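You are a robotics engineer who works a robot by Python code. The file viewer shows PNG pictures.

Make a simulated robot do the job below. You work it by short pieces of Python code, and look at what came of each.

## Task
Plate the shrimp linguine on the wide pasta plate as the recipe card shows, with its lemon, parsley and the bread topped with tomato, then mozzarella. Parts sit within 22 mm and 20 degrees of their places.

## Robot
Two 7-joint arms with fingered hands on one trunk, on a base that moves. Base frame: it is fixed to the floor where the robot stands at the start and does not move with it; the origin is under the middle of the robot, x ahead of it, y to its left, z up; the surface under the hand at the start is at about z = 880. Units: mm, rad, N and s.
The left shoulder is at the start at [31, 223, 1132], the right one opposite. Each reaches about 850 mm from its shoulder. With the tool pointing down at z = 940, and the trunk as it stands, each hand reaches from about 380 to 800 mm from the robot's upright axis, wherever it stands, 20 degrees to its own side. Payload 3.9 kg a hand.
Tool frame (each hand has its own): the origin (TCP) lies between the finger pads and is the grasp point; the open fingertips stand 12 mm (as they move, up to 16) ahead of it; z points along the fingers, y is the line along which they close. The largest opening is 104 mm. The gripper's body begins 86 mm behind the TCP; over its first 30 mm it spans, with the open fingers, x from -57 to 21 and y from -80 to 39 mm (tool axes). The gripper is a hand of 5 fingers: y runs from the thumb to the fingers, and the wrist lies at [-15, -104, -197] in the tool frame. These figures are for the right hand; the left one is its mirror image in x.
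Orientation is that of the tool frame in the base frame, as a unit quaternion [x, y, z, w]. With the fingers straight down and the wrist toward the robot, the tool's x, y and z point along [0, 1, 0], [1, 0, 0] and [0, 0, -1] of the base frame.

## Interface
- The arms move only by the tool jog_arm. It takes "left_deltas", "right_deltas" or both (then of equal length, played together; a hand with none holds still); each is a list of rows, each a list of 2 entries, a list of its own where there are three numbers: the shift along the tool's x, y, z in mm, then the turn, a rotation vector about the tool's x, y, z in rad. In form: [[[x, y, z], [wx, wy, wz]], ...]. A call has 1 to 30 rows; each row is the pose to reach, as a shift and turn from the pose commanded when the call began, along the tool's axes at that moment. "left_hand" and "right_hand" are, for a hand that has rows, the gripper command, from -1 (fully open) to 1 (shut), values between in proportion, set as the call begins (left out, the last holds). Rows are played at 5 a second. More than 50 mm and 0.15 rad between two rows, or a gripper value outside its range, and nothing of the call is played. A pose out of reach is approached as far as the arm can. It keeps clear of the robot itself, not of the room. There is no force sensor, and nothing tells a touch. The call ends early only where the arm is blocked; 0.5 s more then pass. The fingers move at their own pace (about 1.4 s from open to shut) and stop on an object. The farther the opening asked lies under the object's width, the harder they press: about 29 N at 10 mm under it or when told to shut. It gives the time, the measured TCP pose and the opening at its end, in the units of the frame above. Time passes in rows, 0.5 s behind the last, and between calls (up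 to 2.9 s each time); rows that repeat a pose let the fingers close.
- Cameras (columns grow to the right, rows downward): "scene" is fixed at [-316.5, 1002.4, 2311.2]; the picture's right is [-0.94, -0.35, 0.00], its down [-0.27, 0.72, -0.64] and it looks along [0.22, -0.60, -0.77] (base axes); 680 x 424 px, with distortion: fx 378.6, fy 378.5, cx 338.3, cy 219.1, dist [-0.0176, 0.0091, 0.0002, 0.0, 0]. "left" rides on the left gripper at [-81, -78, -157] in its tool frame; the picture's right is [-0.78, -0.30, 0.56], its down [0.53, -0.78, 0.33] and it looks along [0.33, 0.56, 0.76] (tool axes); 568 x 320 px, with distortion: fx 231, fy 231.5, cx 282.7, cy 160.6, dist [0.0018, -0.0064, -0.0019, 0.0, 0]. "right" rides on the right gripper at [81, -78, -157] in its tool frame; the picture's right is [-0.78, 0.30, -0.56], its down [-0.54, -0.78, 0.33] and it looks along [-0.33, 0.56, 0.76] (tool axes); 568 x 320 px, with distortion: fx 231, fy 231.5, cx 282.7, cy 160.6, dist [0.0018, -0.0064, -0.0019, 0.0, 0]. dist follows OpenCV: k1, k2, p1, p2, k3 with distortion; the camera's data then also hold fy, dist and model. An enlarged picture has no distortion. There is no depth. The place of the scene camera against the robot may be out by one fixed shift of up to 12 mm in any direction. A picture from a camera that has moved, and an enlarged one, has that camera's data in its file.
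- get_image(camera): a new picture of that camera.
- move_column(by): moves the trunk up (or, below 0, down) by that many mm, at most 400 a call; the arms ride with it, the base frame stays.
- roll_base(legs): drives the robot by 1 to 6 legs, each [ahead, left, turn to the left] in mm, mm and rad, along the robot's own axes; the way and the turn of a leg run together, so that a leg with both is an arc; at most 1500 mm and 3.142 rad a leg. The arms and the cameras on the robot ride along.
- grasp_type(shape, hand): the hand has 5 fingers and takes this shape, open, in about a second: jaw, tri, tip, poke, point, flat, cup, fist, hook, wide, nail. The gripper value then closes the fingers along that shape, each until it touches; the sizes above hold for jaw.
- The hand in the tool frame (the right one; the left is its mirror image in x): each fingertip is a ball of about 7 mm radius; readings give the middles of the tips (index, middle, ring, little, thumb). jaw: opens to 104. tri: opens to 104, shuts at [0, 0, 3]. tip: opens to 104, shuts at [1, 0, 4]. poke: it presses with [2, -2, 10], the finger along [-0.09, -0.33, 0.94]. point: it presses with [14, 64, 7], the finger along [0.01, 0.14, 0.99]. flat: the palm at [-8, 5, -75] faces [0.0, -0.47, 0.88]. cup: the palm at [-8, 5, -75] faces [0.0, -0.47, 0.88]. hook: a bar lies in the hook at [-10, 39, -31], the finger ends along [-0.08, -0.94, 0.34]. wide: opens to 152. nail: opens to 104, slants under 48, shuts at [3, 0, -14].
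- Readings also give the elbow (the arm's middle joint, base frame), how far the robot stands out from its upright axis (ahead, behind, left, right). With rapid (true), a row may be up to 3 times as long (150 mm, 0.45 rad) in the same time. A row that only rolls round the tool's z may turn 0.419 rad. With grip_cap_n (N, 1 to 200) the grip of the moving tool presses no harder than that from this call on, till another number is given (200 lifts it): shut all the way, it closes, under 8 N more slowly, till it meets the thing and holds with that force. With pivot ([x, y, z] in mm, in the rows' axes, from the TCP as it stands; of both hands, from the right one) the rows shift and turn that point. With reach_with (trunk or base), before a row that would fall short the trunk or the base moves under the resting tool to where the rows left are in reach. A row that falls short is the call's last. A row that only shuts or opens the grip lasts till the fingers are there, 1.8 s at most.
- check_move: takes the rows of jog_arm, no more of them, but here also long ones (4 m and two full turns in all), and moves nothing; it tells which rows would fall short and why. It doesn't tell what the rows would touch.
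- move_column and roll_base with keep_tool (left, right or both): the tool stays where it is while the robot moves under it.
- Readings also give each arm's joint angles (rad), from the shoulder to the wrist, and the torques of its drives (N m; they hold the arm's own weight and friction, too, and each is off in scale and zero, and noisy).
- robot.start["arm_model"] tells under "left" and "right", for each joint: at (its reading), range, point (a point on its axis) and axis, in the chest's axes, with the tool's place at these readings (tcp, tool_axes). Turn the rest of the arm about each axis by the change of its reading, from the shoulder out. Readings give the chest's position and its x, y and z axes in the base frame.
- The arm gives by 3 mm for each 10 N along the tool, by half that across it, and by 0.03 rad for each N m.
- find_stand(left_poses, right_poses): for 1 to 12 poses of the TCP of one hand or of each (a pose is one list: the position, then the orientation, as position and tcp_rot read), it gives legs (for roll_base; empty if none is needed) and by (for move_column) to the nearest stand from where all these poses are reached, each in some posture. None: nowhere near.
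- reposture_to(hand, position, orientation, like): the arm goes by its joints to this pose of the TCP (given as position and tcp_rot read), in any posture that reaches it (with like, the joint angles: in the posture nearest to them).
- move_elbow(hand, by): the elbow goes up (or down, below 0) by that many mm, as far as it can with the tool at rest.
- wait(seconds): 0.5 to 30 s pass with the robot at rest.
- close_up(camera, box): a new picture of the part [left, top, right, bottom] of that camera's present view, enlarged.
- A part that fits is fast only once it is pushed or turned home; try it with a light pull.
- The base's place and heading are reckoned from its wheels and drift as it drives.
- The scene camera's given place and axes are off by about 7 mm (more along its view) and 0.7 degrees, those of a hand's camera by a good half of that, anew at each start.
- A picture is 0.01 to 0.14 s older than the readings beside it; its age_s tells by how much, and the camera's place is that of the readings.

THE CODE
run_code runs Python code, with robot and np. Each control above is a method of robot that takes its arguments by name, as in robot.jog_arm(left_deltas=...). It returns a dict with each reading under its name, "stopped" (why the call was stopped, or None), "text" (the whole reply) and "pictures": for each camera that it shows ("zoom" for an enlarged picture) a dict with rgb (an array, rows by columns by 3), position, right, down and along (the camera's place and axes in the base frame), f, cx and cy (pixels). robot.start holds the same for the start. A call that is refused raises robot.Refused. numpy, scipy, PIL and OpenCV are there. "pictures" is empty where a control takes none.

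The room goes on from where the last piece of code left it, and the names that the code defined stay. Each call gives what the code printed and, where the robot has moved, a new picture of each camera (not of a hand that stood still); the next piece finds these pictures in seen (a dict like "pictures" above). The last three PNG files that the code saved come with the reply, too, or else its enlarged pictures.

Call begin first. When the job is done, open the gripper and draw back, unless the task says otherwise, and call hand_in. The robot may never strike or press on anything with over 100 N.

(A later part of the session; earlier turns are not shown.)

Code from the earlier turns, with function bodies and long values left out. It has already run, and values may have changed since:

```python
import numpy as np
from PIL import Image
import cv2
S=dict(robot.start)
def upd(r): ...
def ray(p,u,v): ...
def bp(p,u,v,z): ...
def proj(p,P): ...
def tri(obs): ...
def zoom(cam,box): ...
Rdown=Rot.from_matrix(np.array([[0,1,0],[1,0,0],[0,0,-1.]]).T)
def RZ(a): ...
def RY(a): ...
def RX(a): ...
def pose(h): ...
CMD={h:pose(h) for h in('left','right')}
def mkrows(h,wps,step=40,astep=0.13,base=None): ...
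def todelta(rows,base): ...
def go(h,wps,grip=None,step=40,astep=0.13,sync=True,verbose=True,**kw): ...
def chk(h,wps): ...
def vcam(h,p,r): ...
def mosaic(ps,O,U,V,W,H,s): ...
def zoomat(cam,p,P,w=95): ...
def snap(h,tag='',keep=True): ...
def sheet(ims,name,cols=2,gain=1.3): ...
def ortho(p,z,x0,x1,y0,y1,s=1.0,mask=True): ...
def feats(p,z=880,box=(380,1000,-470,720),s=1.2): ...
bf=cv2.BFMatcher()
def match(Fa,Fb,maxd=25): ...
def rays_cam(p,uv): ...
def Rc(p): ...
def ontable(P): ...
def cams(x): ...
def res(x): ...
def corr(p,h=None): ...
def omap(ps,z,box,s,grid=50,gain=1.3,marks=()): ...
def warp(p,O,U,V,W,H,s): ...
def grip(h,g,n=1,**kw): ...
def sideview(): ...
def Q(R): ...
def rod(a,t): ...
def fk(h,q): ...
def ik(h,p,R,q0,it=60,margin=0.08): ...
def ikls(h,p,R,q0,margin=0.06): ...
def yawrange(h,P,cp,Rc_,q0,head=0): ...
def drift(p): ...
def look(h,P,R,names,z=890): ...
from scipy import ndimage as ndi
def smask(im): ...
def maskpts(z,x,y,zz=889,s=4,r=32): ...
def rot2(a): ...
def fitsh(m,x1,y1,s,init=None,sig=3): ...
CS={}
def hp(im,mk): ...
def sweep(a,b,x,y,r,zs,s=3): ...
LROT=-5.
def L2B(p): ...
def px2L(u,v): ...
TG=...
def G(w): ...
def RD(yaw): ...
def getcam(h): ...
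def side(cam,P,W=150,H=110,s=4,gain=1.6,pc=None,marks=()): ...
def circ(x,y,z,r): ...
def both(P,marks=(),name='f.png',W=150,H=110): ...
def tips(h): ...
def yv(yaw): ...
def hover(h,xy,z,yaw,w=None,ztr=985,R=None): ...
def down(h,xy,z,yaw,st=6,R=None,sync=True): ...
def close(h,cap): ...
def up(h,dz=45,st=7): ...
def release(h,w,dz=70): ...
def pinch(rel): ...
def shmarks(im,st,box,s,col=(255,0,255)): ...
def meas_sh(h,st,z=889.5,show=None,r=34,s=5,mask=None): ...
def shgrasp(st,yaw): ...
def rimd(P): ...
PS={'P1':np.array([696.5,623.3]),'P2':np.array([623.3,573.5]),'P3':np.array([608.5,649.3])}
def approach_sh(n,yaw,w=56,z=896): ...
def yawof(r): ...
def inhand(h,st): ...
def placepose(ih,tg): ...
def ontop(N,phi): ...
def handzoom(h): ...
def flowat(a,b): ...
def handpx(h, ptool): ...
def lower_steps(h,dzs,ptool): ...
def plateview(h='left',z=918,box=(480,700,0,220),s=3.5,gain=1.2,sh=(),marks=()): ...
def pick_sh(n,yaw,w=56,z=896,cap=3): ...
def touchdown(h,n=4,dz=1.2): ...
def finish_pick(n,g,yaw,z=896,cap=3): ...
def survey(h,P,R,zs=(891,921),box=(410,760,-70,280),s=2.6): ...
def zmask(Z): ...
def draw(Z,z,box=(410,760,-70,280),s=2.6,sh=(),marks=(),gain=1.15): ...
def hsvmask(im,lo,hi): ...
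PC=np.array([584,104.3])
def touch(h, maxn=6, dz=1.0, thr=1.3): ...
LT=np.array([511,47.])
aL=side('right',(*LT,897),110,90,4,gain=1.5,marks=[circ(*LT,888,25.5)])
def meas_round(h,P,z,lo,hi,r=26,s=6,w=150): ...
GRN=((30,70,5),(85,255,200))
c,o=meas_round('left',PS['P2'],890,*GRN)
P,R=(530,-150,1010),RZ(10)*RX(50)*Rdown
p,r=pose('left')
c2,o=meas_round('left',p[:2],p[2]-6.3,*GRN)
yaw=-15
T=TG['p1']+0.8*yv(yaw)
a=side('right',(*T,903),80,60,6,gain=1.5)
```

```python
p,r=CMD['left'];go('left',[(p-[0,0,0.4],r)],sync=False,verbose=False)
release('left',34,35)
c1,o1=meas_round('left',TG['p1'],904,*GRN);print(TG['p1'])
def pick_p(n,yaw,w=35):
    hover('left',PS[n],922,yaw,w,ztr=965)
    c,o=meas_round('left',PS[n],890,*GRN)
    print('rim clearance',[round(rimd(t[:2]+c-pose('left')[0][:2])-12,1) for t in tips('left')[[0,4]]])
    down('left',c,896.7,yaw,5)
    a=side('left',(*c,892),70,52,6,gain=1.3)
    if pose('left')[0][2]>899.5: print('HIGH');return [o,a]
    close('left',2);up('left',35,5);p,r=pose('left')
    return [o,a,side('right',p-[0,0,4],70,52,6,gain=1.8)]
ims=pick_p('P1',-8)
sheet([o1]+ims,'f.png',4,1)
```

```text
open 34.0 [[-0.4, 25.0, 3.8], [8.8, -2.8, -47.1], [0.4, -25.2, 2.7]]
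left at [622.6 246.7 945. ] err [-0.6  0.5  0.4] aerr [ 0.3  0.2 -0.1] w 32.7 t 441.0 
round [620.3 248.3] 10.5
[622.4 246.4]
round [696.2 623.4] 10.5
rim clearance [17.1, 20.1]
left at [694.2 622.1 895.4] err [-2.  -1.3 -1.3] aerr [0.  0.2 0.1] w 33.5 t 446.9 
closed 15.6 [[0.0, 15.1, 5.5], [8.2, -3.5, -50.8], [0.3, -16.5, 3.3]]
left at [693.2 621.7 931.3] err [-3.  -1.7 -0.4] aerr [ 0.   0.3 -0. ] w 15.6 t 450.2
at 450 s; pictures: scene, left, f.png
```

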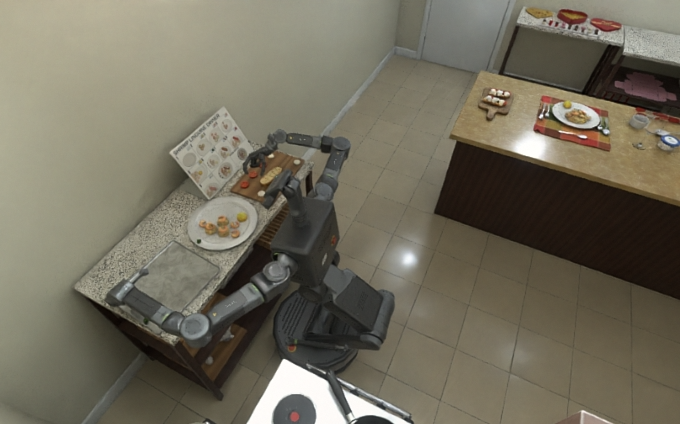

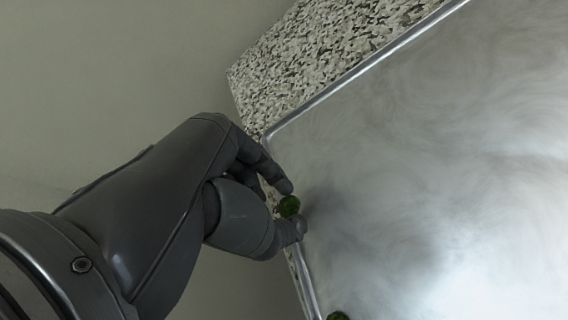

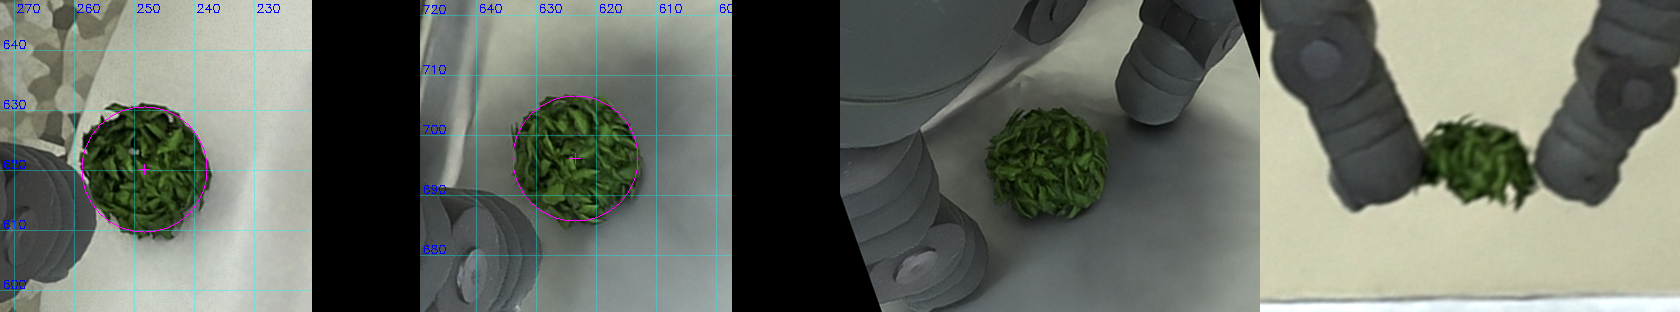

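```python
def place_p(k,yaw):
    T=TG[k]+1.0*yv(yaw)-1.2*yv(yaw+90)
    hover('left',T,935,yaw,ztr=965)
    down('left',T,913,yaw,5)
    for i in range(5):
        if pose('left')[0][2]<910.0: break
        if touch('left',1,1.0): break
    a=side('right',(*T,903),70,52,6,gain=1.5)
    release('left',34,35)
    c,o=meas_round('left',TG[k],905,*GRN);print(TG[k]);return [a,o]
ims=place_p('p2',10)
ims+=pick_p('P3',-12,33)
sheet(ims,'f.png',5,1)
```

```text
left at [559.2 250.4 912.6] err [-0.7  1.8 -0.4] aerr [ 0.1  0.1 -0. ] w 17.3 t 456.8 
cmd 912.0 z 910.5 17.3 [13.52, -0.52, 5.89, -0.73, -0.79, -0.1, 0.08]
cmd 911.0 z 910.8 17.4 [13.87, 0.21, 5.6, -0.6, -0.61, -0.08, -0.02]
cmd 910.0 z 910.7 17.6 [12.99, -0.72, 5.36, -0.36, -0.46, -0.1, 0.01]
cmd 909.0 z 910.6 18.4 [11.84, -0.59, 4.69, -0.09, -0.11, 0.05, 0.0]
cmd 908.0 z 910.4 18.7 [11.25, -0.61, 4.38, -0.83, -0.03, 0.21, 0.04]
open 37.3 [[-0.2, 24.3, 2.5], [7.9, -4.4, -50.0], [-0.1, -23.2, 2.2]]
left at [558.4 250.1 942.6] err [-1.5  1.5 -0.4] aerr [-0.1 -0.1  0.1] w 35.4 t 462.3 
round [558.  253.7] 10.4
[558.7 249.6]
round [607.2 649.6] 10.7
rim clearance [10.0, 9.7]
left at [607.7 648.8 898.3] err [ 0.5 -0.8  1.6] aerr [ 0.1 -0.1 -0.1] w 35.3 t 468.5 
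closed 21.8 [[-0.5, 17.4, 3.8], [8.0, -3.9, -51.1], [0.0, -17.2, 3.1]]
left at [606.5 649.  931.7] err [-0.7 -0.6  0. ] aerr [ 0.1 -0.1 -0.1] w 21.8 t 471.8
at 472 s; pictures: scene, left
```

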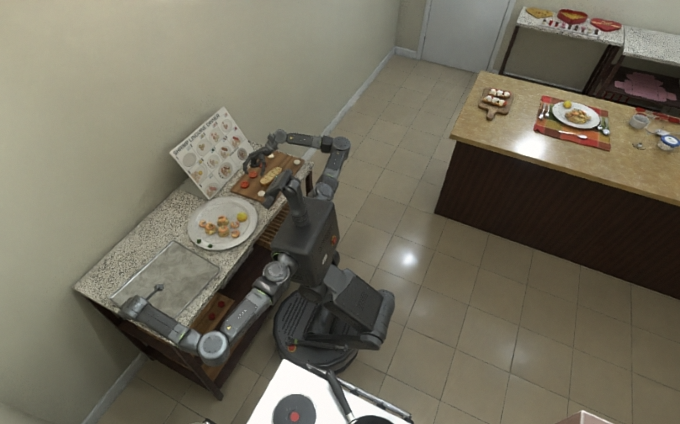

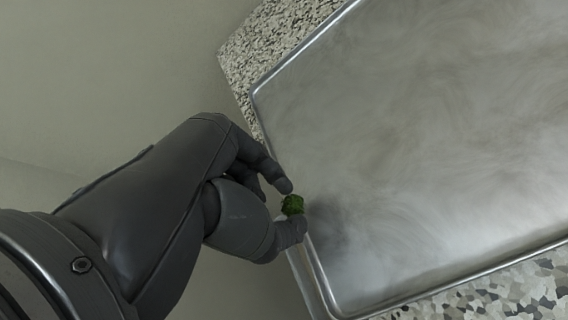

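```python
def touch(h,maxn=6,dz=1.0,thr=1.2,zstop=None):
    for i in range(maxn):
        if zstop is not None and pose(h)[0][2]<zstop: return False
        z0=pose(h)[0][2];p,r=CMD[h];go(h,[(p-[0,0,dz],r),(p-[0,0,dz],r)],sync=False,verbose=False)
        e=pose(h)[0][2]-CMD[h][0][2]
        print('cmd',round(CMD[h][0][2],1),'z',pose(h)[0][2],S[h+'_grip_width'],S[h+'_joint torques'])
        if e>thr and z0-pose(h)[0][2]<0.45*dz: return True
    return False
def place_p(k,yaw):
    T=TG[k]+0.5*yv(yaw)-2.5*yv(yaw+90)
    hover('left',T,935,yaw,ztr=965)
    down('left',T,913,yaw,5)
    touch('left',3,1.0,zstop=910.3)
    a=side('right',(*T,903),70,52,6,gain=1.5)
    release('left',34,35)
    c,o=meas_round('left',TG[k],905,*GRN);print(TG[k]);return [a,o]
ims=place_p('p3',35)
sheet(ims,'f.png',2,1)
go('left',[((500,225,1000),RD(30))],verbose=False)
Z=survey('left',(560,260,1090),RD(-10));print(Z[0]['position'])
Image.fromarray(draw(Z,900,sh=[],marks=[(*TG[k],11) for k in('p1','p2','p3')]+[(*TG['lem'],26),(*PC,164)])).save('sv1.png')
```

```text
left at [501.6 224.8 912.9] err [ 0.2  1.  -0.1] aerr [-0.   0.2  0.1] w 21.6 t 478.1 
cmd 912.0 z 911.6 21.6 [12.58, 1.07, 4.62, -1.8, -0.45, -0.37, -0.06]
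cmd 911.0 z 910.3 21.6 [13.0, 1.21, 4.84, -1.78, -0.1, -0.39, -0.07]
cmd 910.0 z 910.4 21.6 [12.73, 1.32, 4.42, -1.31, -0.32, -0.43, 0.06]
open 37.5 [[-0.4, 27.2, 3.4], [8.2, -3.9, -48.3], [-0.1, -24.9, 2.6]]
left at [501.5 224.1 944. ] err [ 0.1  0.3 -1. ] aerr [-0.   0.2  0.1] w 36.1 t 482.7 
round [500.2 221.4] 10.5
[499.5 225.6]
left at [ 560.4  261.5 1089.3] err [ 0.4  1.5 -0.7] aerr [-0.2  0.3 -0.1] w 36.1 t 485.8 
[ 473.7  197.4 1243.3]
at 486 s; pictures: scene, left, f.png, sv1.png
```

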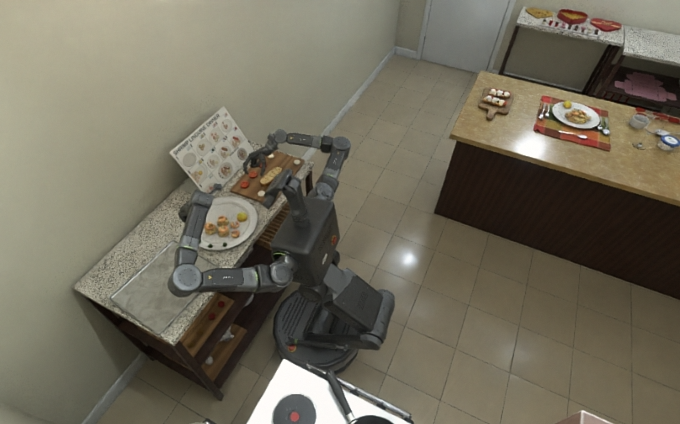

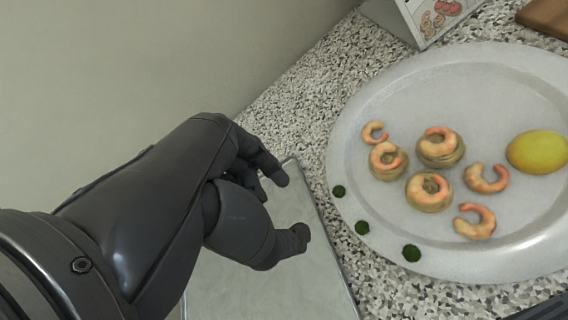

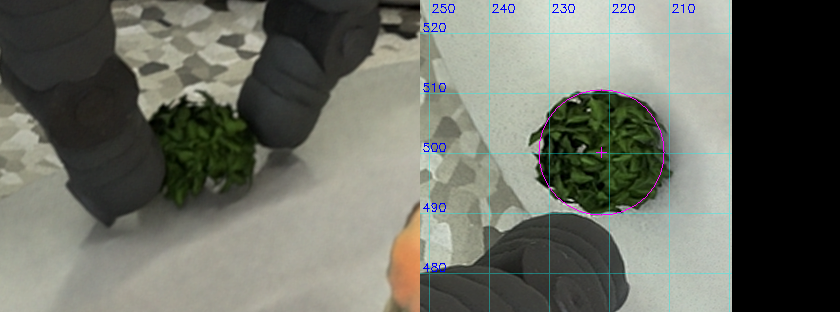

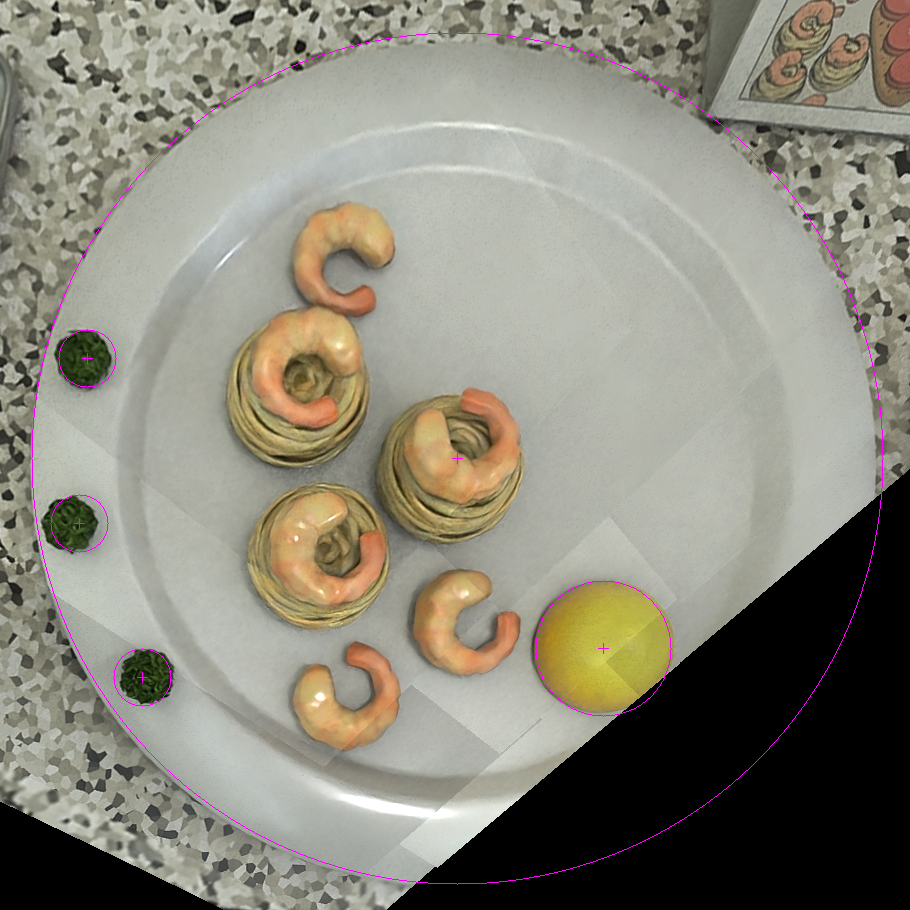

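```python
LP,LR=(560,420,1010),RZ(-15)*RX(-45)*Rdown
r=chk('left',[((560,400,1060),RD(-5)),(LP,LR)])
if 'every row is in reach' in r['text']: go('left',[((560,400,1060),RD(-5)),(LP,LR)])
p=look('right',(520,-330,1040),RD(-15),[]);print(p['position'])
zb=corr(zoomat('right',p,(500,-243,915),260),'right')
box=(440,560,-345,-145)
im,mk=ortho(zb,915,*box,5)
def breadfit(im,box,s):
    h=cv2.cvtColor(im,cv2.COLOR_RGB2HSV).astype(float);f=im.astype(float)
    return None
Image.fromarray(omap([zb],915,box,5,grid=10,gain=1.5)).save('f.png')
```

```text
every row is in reach
left fingertips at the last pose, as now bent (base frame): [[584.0, 410.0, 1008.0], [567.0, 458.0, 1039.0], [569.0, 476.0, 1032.0], [571.0, 488.0, 1029.0], [536.0, 423.0, 1008.0]]
left at [ 560.4  419.1 1009.9] err [ 0.4 -0.9 -0.1] aerr [ 0.  -0.6 -0.2] w 36.1 t 489.6 
right at [ 519.3 -329.2 1040.1] err [-0.7  0.8  0.1] aerr [ 0.3 -0.   0. ] w 63.6 t 491.7 
[ 463.9 -230.9 1199.9]
at 492 s; pictures: scene, right, left, f.png
```

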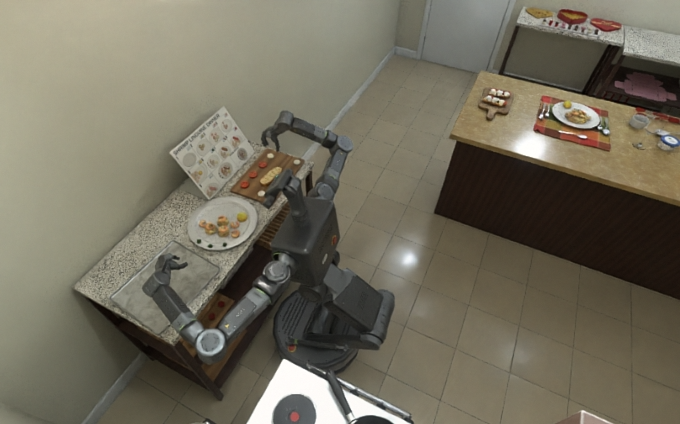

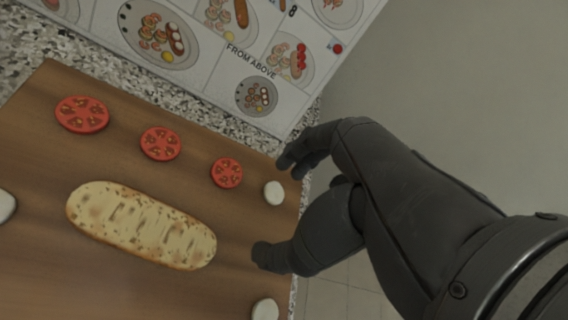

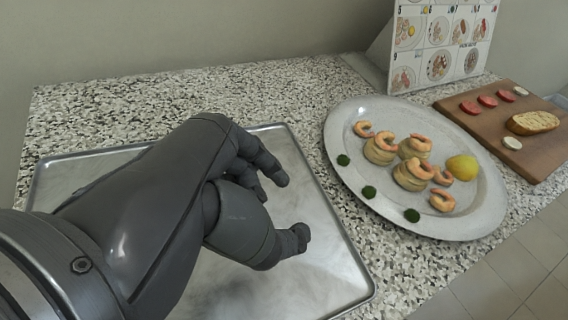

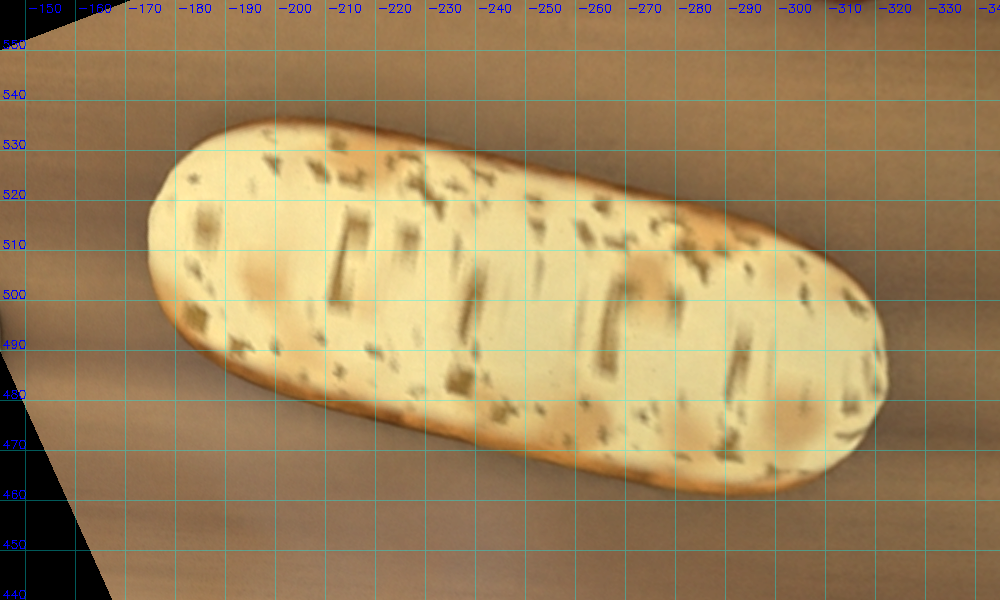

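```python
BC=np.array([499,-248.5]);BA=77.5;OFF=27
def stadium(c,ang,z,L=150,W=56):
    t=np.linspace(-90,90,20);a=yv(ang);h=(L-W)/2
    P=[c+h*a+W/2*yv(ang+x) for x in t]+[c-h*a+W/2*yv(ang+180+x) for x in t]
    return np.c_[np.array(P),np.full(40,z)]
g=BC+OFF*yv(BA);yaw=BA-90
r=chk('right',[((*g,985),RD(yaw)),((*g,912),RD(yaw))])
if 'every row is in reach' in r['text']:
    hover('right',g,945,yaw,74)
    a=side('right',(*BC,912),190,120,3.3,gain=1.5,marks=[stadium(BC,BA,912)])
    down('right',g,912.5,yaw,6)
    sheet([a,side('right',(*BC,912),190,120,3.3,gain=1.5,marks=[stadium(BC,BA,912)]),side('left',(*g,910),130,80,5,gain=1.4)],'f.png',3,1)
```

```text
every row is in reach
right fingertips at the last pose, as now bent (base frame): [[545.0, -223.0, 908.0], [541.0, -241.0, 908.0], [494.0, -246.0, 967.0], [490.0, -257.0, 973.0], [468.0, -215.0, 909.0]]
right at [ 505.  -220.7  912.1] err [ 0.2  1.4 -0.4] aerr [-0.3  0.4 -0.1] w 75.5 t 496.5
at 496 s; pictures: scene, right, f.png
```

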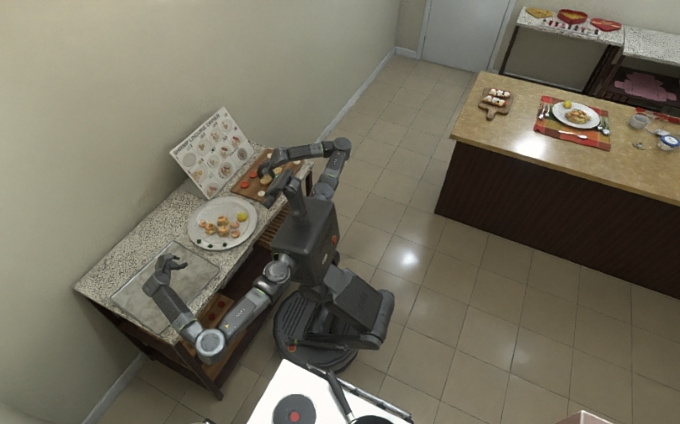

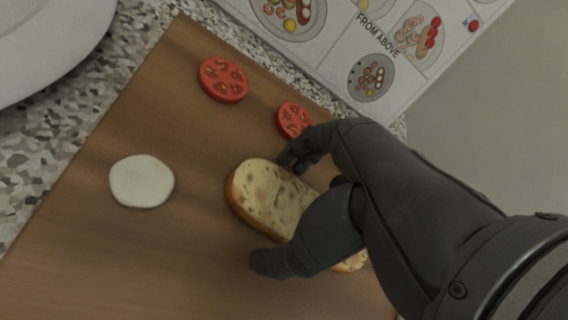

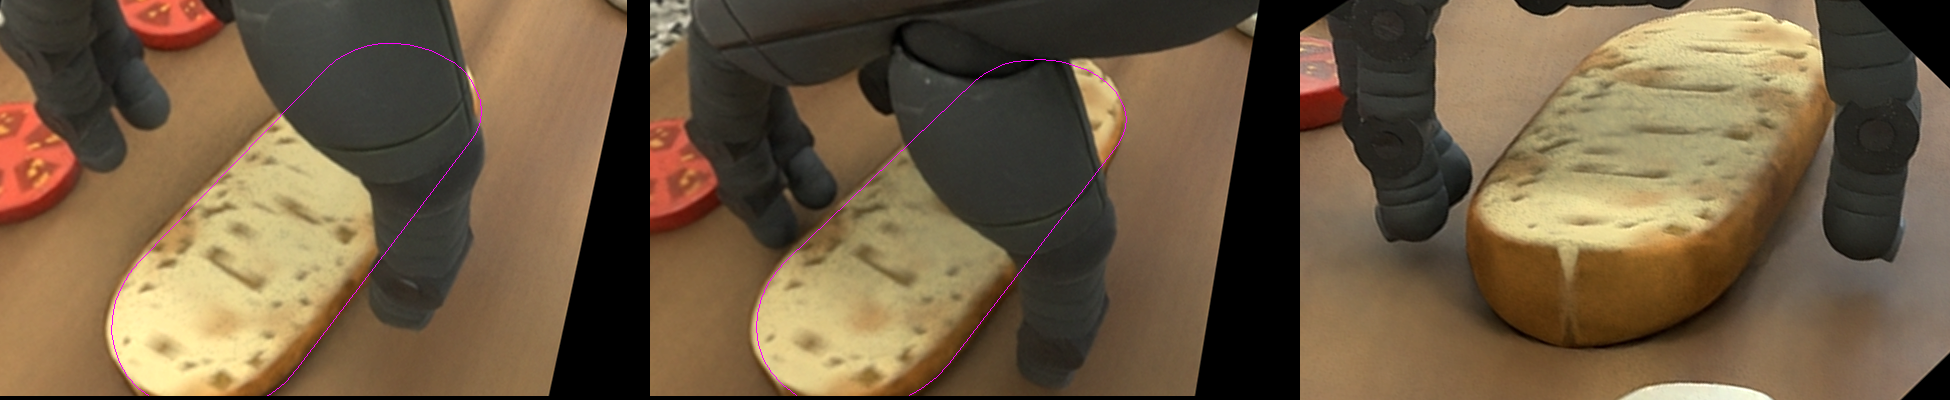

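```python
close('right',7);up('right',26,4);upd(robot.wait(seconds=1.0))
p,r=pose('right');print(S['right_fingertips'],S['right_grip_width'])
c=p[:2]-OFF*yv(BA)
sheet([side('right',(*c,p[2]),190,120,3.3,gain=1.5,marks=[stadium(c,BA,p[2])]),side('left',(*c,p[2]),150,100,4,gain=1.4,marks=[stadium(c,BA,p[2]+6)]),side('scene',(*c,p[2]),240,160,2.5,gain=1.3) if False else zoomat('scene',robot.get_image(camera='scene')['pictures']['scene'],(*c,p[2]),114)['rgb'][:400,50:650]],'f.png',3,1)
```

```text
closed 48.4 [[8.5, 27.7, 3.8], [-7.7, 30.7, 4.0], [-0.6, -35.8, 3.1]]
right at [ 505.3 -222.   937. ] err [ 0.5  0.1 -1.5] aerr [-0.3  0.4 -0.1] w 47.9 t 501.0 
[[8.5, 27.7, 3.8], [-7.7, 30.7, 4.0], [-24.9, -4.4, -66.5], [-36.6, -5.2, -70.0], [-0.6, -35.8, 3.1]] 47.9
at 502 s; pictures: scene, right, f.png
```

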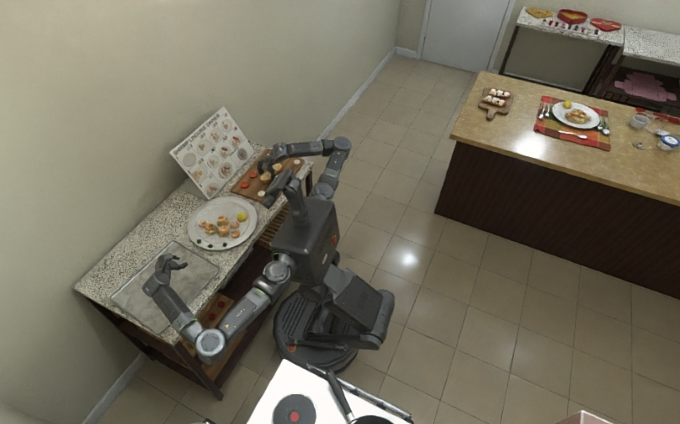

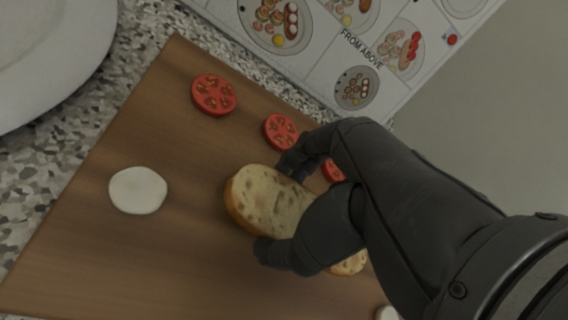

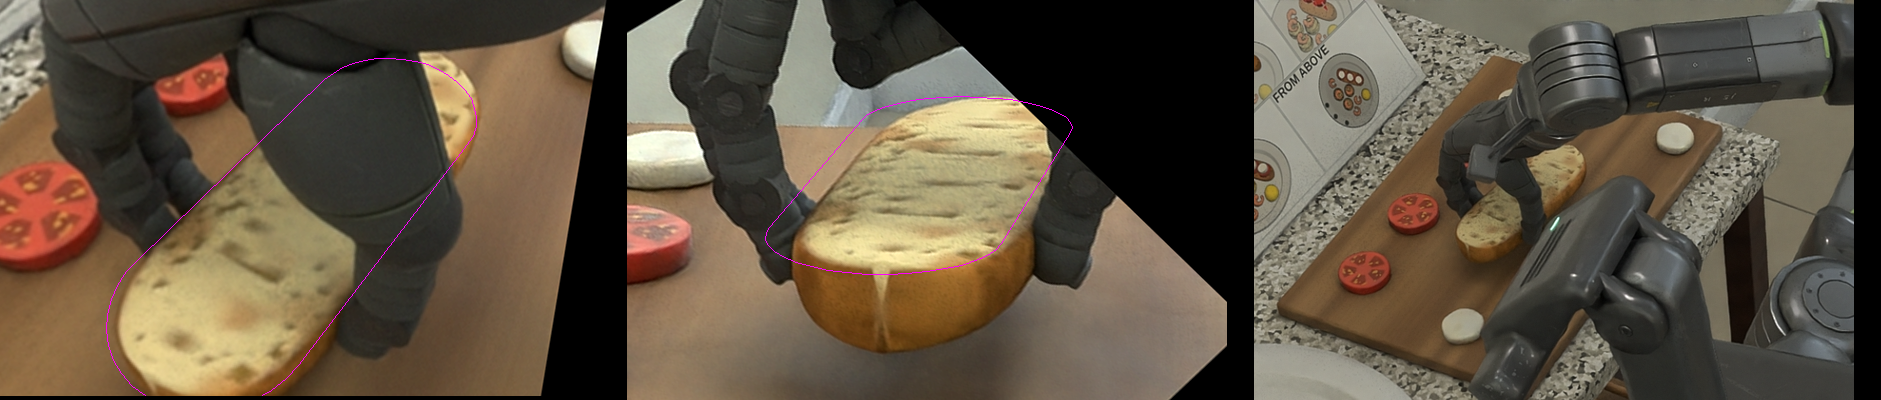

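```python
pr=getcam('right');p,r=pose('right')
z2_=corr(zoomat('right',pr,(*c,p[2]),300),'right')
dz=p[2]-912.1
imA,mA=ortho(zb,918.5,430,570,-345,-145,4);imB,mB=ortho(z2_,918.5+dz,430,570,-345,-145,4)
gA=cv2.cvtColor(imA,cv2.COLOR_RGB2GRAY);gB=cv2.cvtColor(imB,cv2.COLOR_RGB2GRAY)
def regist(zref,zr,zcur,zc,box,s=4,thr=110):
    imA,mA=ortho(zref,zr,*box,s);imB,mB=ortho(zcur,zc,*box,s)
    gA=cv2.cvtColor(imA,cv2.COLOR_RGB2GRAY);gB=cv2.cvtColor(imB,cv2.COLOR_RGB2GRAY)
    sf=cv2.SIFT_create(contrastThreshold=0.01)
    kA,dA=sf.detectAndCompute(gA,(gA>thr).astype(np.uint8));kB,dB=sf.detectAndCompute(gB,mB.astype(np.uint8))
    ms=[a for a,b in bf.knnMatch(dA,dB,k=2) if a.distance<0.8*b.distance]
    f=lambda k:np.array([box[1]-k.pt[1]/s,box[3]-k.pt[0]/s])
    A=np.float32([f(kA[m.queryIdx]) for m in ms]);B=np.float32([f(kB[m.trainIdx]) for m in ms])
    M,inl=cv2.estimateAffinePartial2D(A,B,ransacReprojThreshold=1.0)
    print('inl',inl.sum(),'rot',np.degrees(np.arctan2(M[1,0],M[0,0])),'scale',np.hypot(M[0,0],M[1,0]))
    return M,imB
M,imB=regist(zb,918.5,z2_,918.5+dz,(430,570,-345,-145),thr=90)
bc=M@np.r_[BC,1];ba=BA+np.degrees(np.arctan2(M[1,0],M[0,0]));print(bc,ba)
ihb=inhand('right',np.r_[bc,ba]);print(ihb)
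im=omap([z2_],918.5+dz,(430,570,-345,-145),4,grid=10,gain=1.5)
P=stadium(bc,ba,0);cv2.polylines(im,[np.c_[(-145-P[:,1])*4,(570-P[:,0])*4].round().astype(np.int32)],True,(255,0,255),1)
Image.fromarray(im).save('f.png')
```

```text
inl 27 rot 1.2899950600915735 scale 0.9856940623620367
[ 496.7 -249.8] 78.78999506009157
[ -1.8 -28.7  91.4]
at 502 s; pictures: f.png
```

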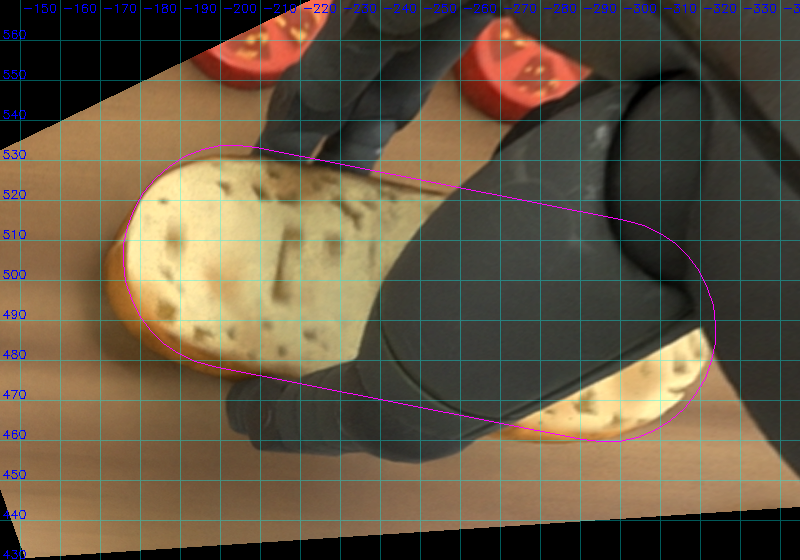

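```python
ihb[2]=92.
BT=np.r_[TG['bread']+4*yv(-55.2),34.8];T,yaw=placepose(ihb,BT);print(BT,T,yaw)
p,r_=pose('right')
r=chk('right',[((p[0],p[1],975),r_),((*T,975),RD(yaw)),((*T,902),RD(yaw))])
if 'every row is in reach' in r['text']:
    go('right',[((p[0],p[1],975),r_,12),((*T,975),RD(yaw),20),((*T,945),RD(yaw),10)],astep=0.08);upd(robot.wait(seconds=0.5))
    go('right',[((*T,918),RD(yaw),5),((*T,918),RD(yaw))])
    sheet([side('right',(600,80,905),190,140,3.3,gain=1.5,marks=[stadium(BT[:2],BT[2],918)]),side('left',(610,70,910),190,140,3.3,gain=1.3)],'f.png',2,1)
```

```text
[621.4  50.6  34.8] [646.5  64.6] -57.2
every row is in reach
right fingertips at the last pose, as now bent (base frame): [[670.0, 46.0, 899.0], [656.0, 36.0, 899.0], [623.0, 56.0, 969.0], [613.0, 49.0, 973.0], [627.0, 95.0, 900.0]]
right at [648.6  65.  944.6] err [ 2.1  0.4 -0.4] aerr [ 0.1 -0.2  0.4] w 47.7 t 507.5 
right at [643.7  63.4 918.5] err [-2.8 -1.2  0.5] aerr [-0.  -0.3 -0.2] w 47.7 t 509.6
at 510 s; pictures: scene, right, f.png
```

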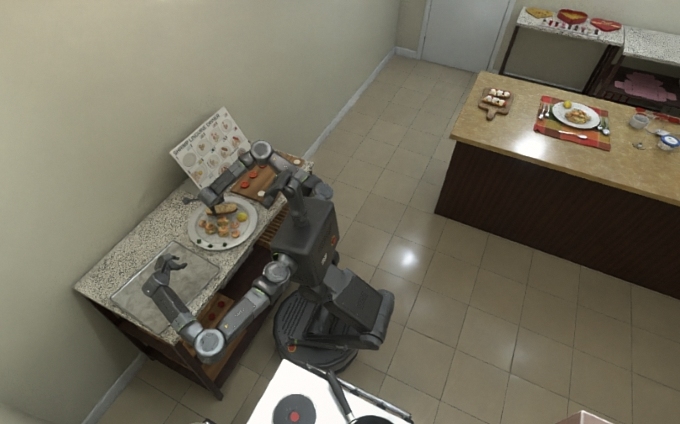

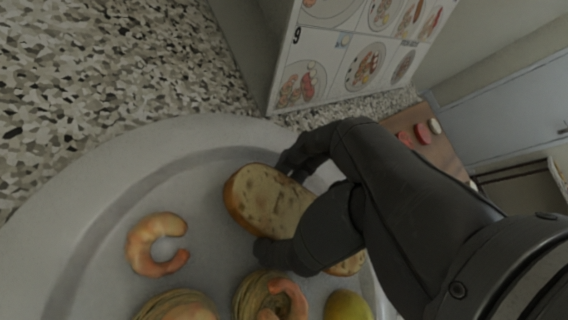

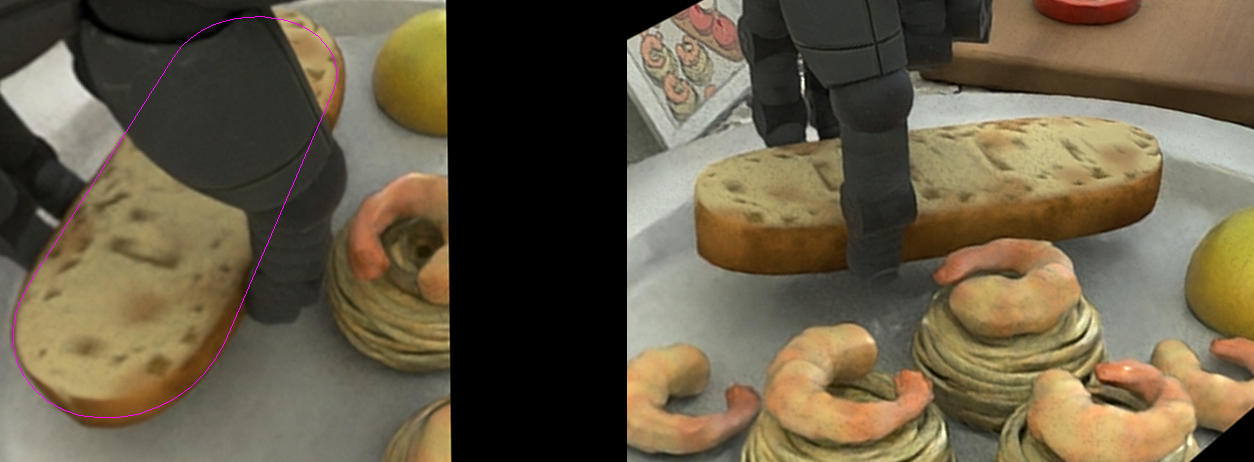

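```python
p,r=CMD['right'];p2=p+[2,0.5,0]
go('right',[(p2,r),((p2[0],p2[1],905),r,3),((p2[0],p2[1],905),r)],sync=False)
touch('right',5,1.0)
sheet([side('right',(600,80,905),190,140,3.3,gain=1.5,marks=[stadium(BT[:2],BT[2],902)]),side('left',(610,70,910),190,140,3.3,gain=1.3)],'f.png',2,1)
```

```text
right at [647.2  64.4 906.3] err [-1.3 -0.7  1.3] aerr [-0.  -0.4 -0.2] w 47.7 t 511.0 
cmd 904.0 z 905.0 47.7 [16.98, -0.47, 5.04, -2.97, -0.79, 0.28, -0.02]
cmd 903.0 z 905.0 47.7 [17.22, -0.25, 5.23, -2.69, -0.7, 0.37, -0.05]
at 512 s; pictures: scene, right, f.png
```

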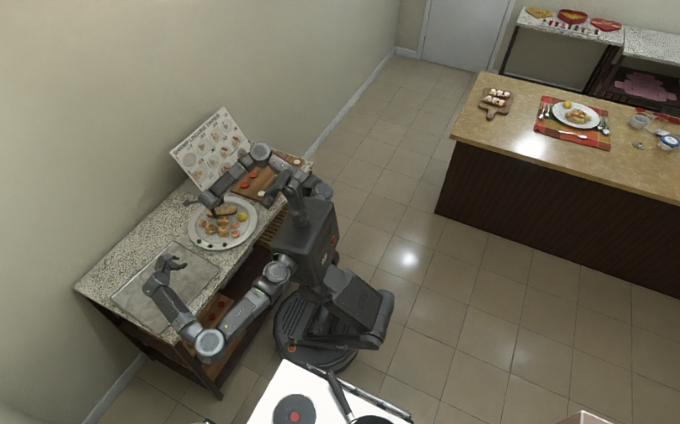

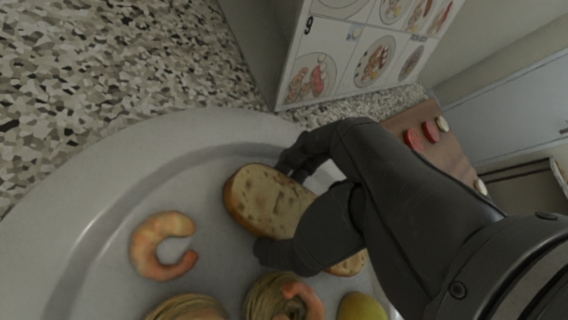

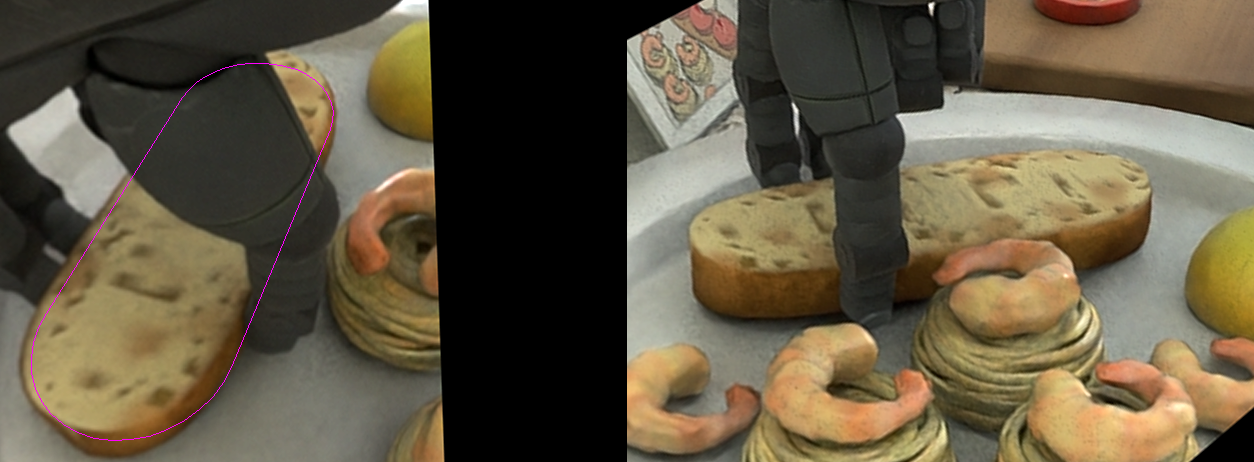

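```python
touchdown('right',2,1.0)
grip('right',G(64),2);print(S['right_grip_width'],S['right_fingertips'])
p,r=CMD['right'];go('right',[(p+[0,0,22],r,5),(p+[1.5,-2,45],r,8),(p+[1.5,-2,95],r,20)],sync=False)
p=look('right',(640,-30,1040),RD(-15),[]);print(p['position'])
zp=corr(zoomat('right',p,(615,60,905),300),'right')
box=(520,720,-50,200)
im=omap([p,zp],908,box,4,grid=10,gain=1.4,marks=[(*TG[k],22.5) for k in('t1','t2','t3')])
def poly(im,P,box,s,col=(255,0,255)): cv2.polylines(im,[np.c_[(box[3]-P[:,1])*s,(box[1]-P[:,0])*s].round().astype(np.int32)],True,col,1)
poly(im,stadium(TG['bread'],34.8,0),box,4)
Image.fromarray(im).save('f.png')
```

```text
cmd 902.0 z 903.9 47.7 [17.03, 0.09, 5.16, -2.93, -0.74, 0.35, -0.04]
cmd 901.0 z 904.1 47.7 [16.68, 0.42, 5.03, -3.06, -0.8, 0.24, -0.09]
64.3 [[8.9, 39.5, 4.1], [-9.1, 38.8, 4.2], [-25.7, -7.4, -55.0], [-36.2, -9.0, -61.9], [-0.4, -40.1, 3.9]]
right at [649.2  64.1 998.8] err [-0.8  1.   2.8] aerr [ 0.  -0.1 -0.2] w 64.3 t 517.6 
right at [ 639.3  -31.2 1038.8] err [-0.7 -1.2 -1.2] aerr [-0.3  0.2 -0.1] w 64.3 t 519.4 
[ 585.6   67.4 1198.4]
at 520 s; pictures: scene, right, f.png
```

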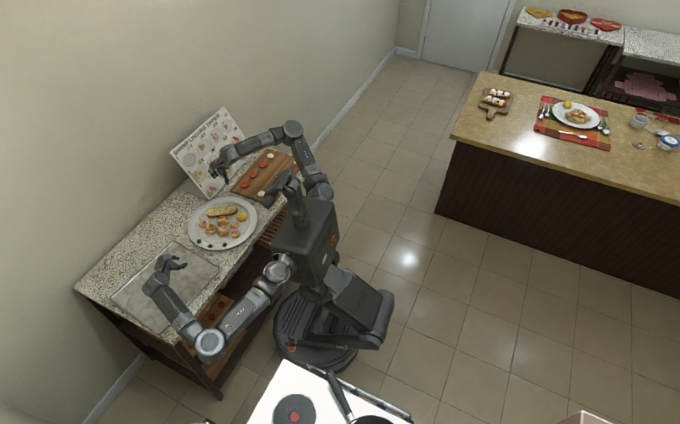

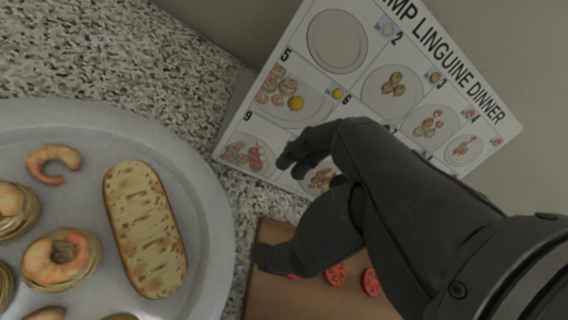

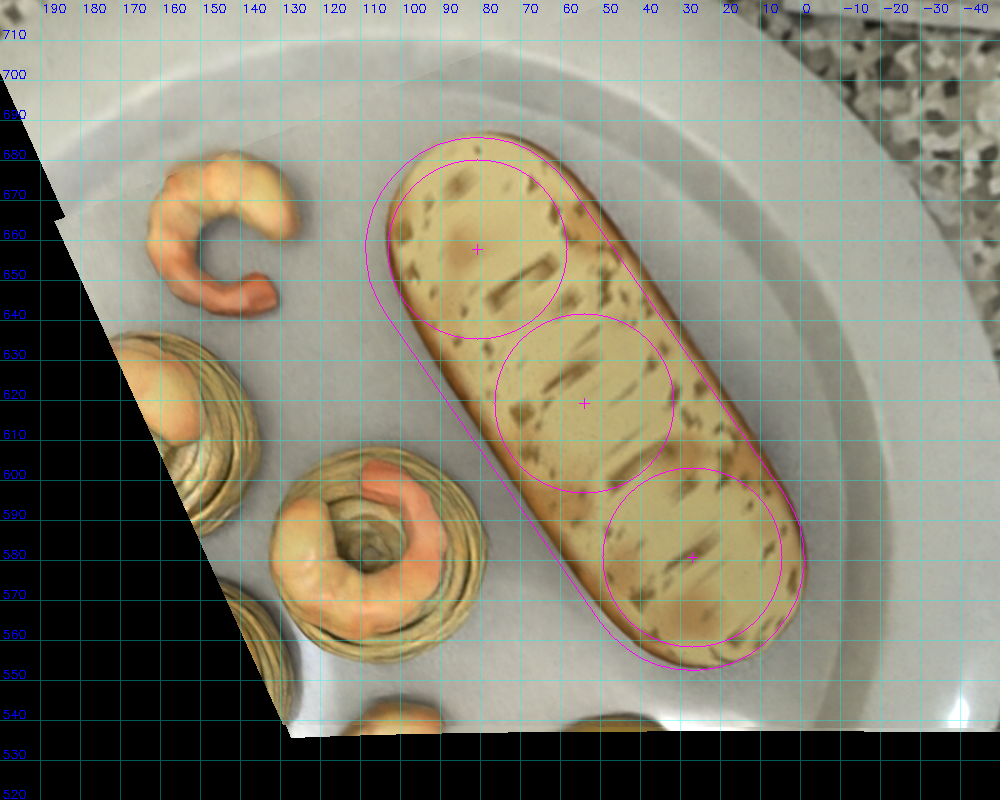

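```python
BP=np.array([620.3,51.3]);BAX=33.5
TT={'t1':BP+48.3*yv(BAX),'t2':BP.copy(),'t3':BP-48.3*yv(BAX)}
def redmask(im):
    f=im.astype(float);m=(f[...,0]>1.75*f[...,1])&(f[...,0]>40)
    m=ndi.binary_fill_holes(ndi.binary_closing(ndi.binary_opening(m,iterations=1),iterations=4))
    l,n=ndi.label(m);c=l[m.shape[0]//2,m.shape[1]//2]
    return l==(c if c>0 else 1+np.argmax(ndi.sum(m,l,range(1,n+1))))
def whitemask(im):
    f=im.astype(float);m=(f[...,2]>0.72*f[...,0])&(f.mean(-1)>0.55*np.percentile(f.mean(-1),90))&(f[...,0]>f[...,2]*1.02)
    m=ndi.binary_fill_holes(ndi.binary_closing(ndi.binary_opening(m,iterations=3),iterations=3))
    l,n=ndi.label(m);c=l[m.shape[0]//2,m.shape[1]//2]
    return l==(c if c>0 else 1+np.argmax(ndi.sum(m,l,range(1,n+1))))
def meas_disc(h,P,z,mask,r=34,s=5,w=200):
    p=getcam(h);zc=corr(zoomat(h,p,(P[0],P[1],z),w),h)
    x,y=P[:2];im,mk=ortho(zc,z,x-r,x+r,y-r,y+r,s);im[~mk]=0
    m=mask(im);vv,uu=np.nonzero(m)
    c=np.array([x+r-vv.mean()/s,y+r-uu.mean()/s]);rad=np.sqrt(m.sum()/np.pi)/s
    o=omap([zc],z,(x-r,x+r,y-r,y+r),s,grid=10,gain=1.5,marks=[(*c,rad)])
    print('disc',c,round(rad,1));return c,o
TS={'T1':np.array([605,-141.]),'T2':np.array([600,-222.]),'T3':np.array([589,-320.])}
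yaw=-25
hover('right',TS['T1'],940,yaw,58)
c,o=meas_disc('right',TS['T1'],902,redmask)
g=c+1.0*yv(yaw)
down('right',g,911,yaw,6)
touch('right',3,0.8,thr=0.8)
print(tips('right')[[0,1,4]])
sheet([o,side('right',(*c,902),100,70,6,gain=1.5),side('left',(*c,902),100,70,6,gain=1.4)],'f.png',3,1)
```

```text
disc [ 605.4 -148.7] 23.7
right at [ 605.6 -148.3  910.4] err [-0.7  0.8 -0.6] aerr [ 0.   0.2 -0.2] w 57.6 t 524.2 
cmd 910.2 z 910.3 57.6 [11.86, -4.89, 6.25, -1.52, -0.88, -0.25, -0.02]
cmd 909.4 z 910.2 57.6 [12.23, -4.74, 6.43, -1.81, -0.81, -0.17, -0.06]
cmd 908.6 z 909.1 57.6 [11.9, -4.06, 6.32, -1.61, -0.81, -0.2, -0.05]
[[ 641.  -154.7  904.8]
 [ 634.  -169.3  904.9]
 [ 571.2 -130.4  907. ]]
at 526 s; pictures: scene, right, f.png
```

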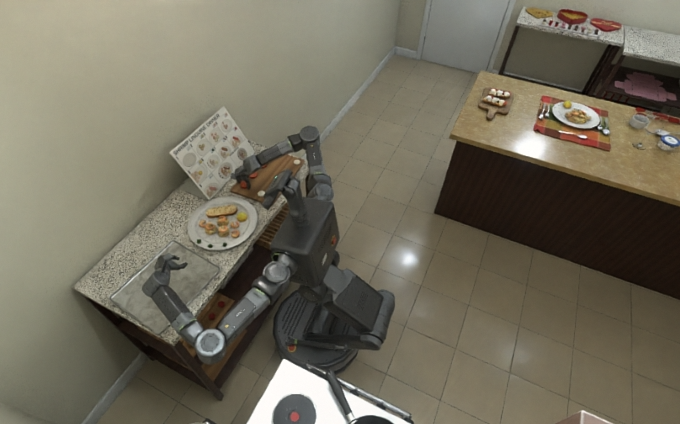

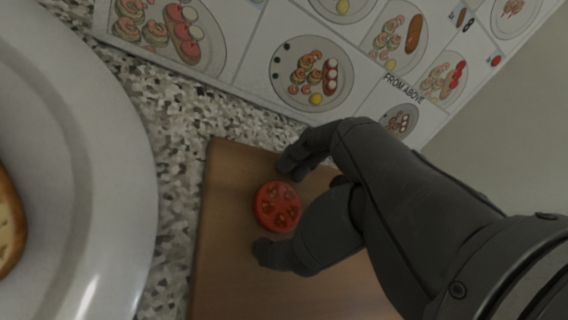

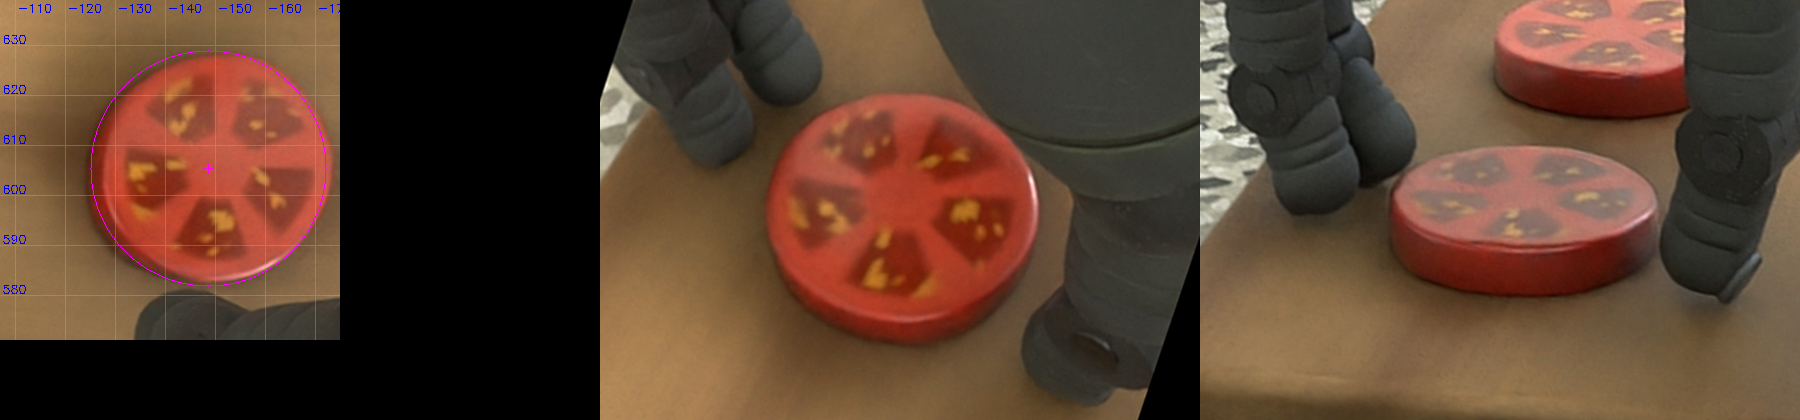

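```python
TS['T2']=np.array([600.5,-231.]);MS={'M1':np.array([494,-121.]),'M2':np.array([581,-399.]),'M3':np.array([422,-405.5])}
close('right',3);up('right',30,4)
p,r=pose('right');print(S['right_fingertips'])
c2,o=meas_disc('right',p[:2],p[2]-7,redmask)
sheet([o,side('right',p-[0,0,7],100,70,6,gain=1.5),side('left',p-[0,0,7],100,70,6,gain=1.4)],'f.png',3,1)
```

```text
closed 39.2 [[9.1, 24.1, 4.1], [-8.8, 26.7, 3.6], [0.0, -29.8, 3.0]]
right at [ 605.3 -146.5  938.7] err [-1.   2.6  0.1] aerr [ 0.   0.2 -0.2] w 39.1 t 529.0 
[[9.1, 24.1, 4.1], [-8.8, 26.7, 3.6], [-24.7, -6.4, -61.0], [-37.0, -6.7, -66.0], [1.4, -30.1, 3.2]]
disc [ 604.  -147.5] 23.3
at 529 s; pictures: scene, right, f.png
```

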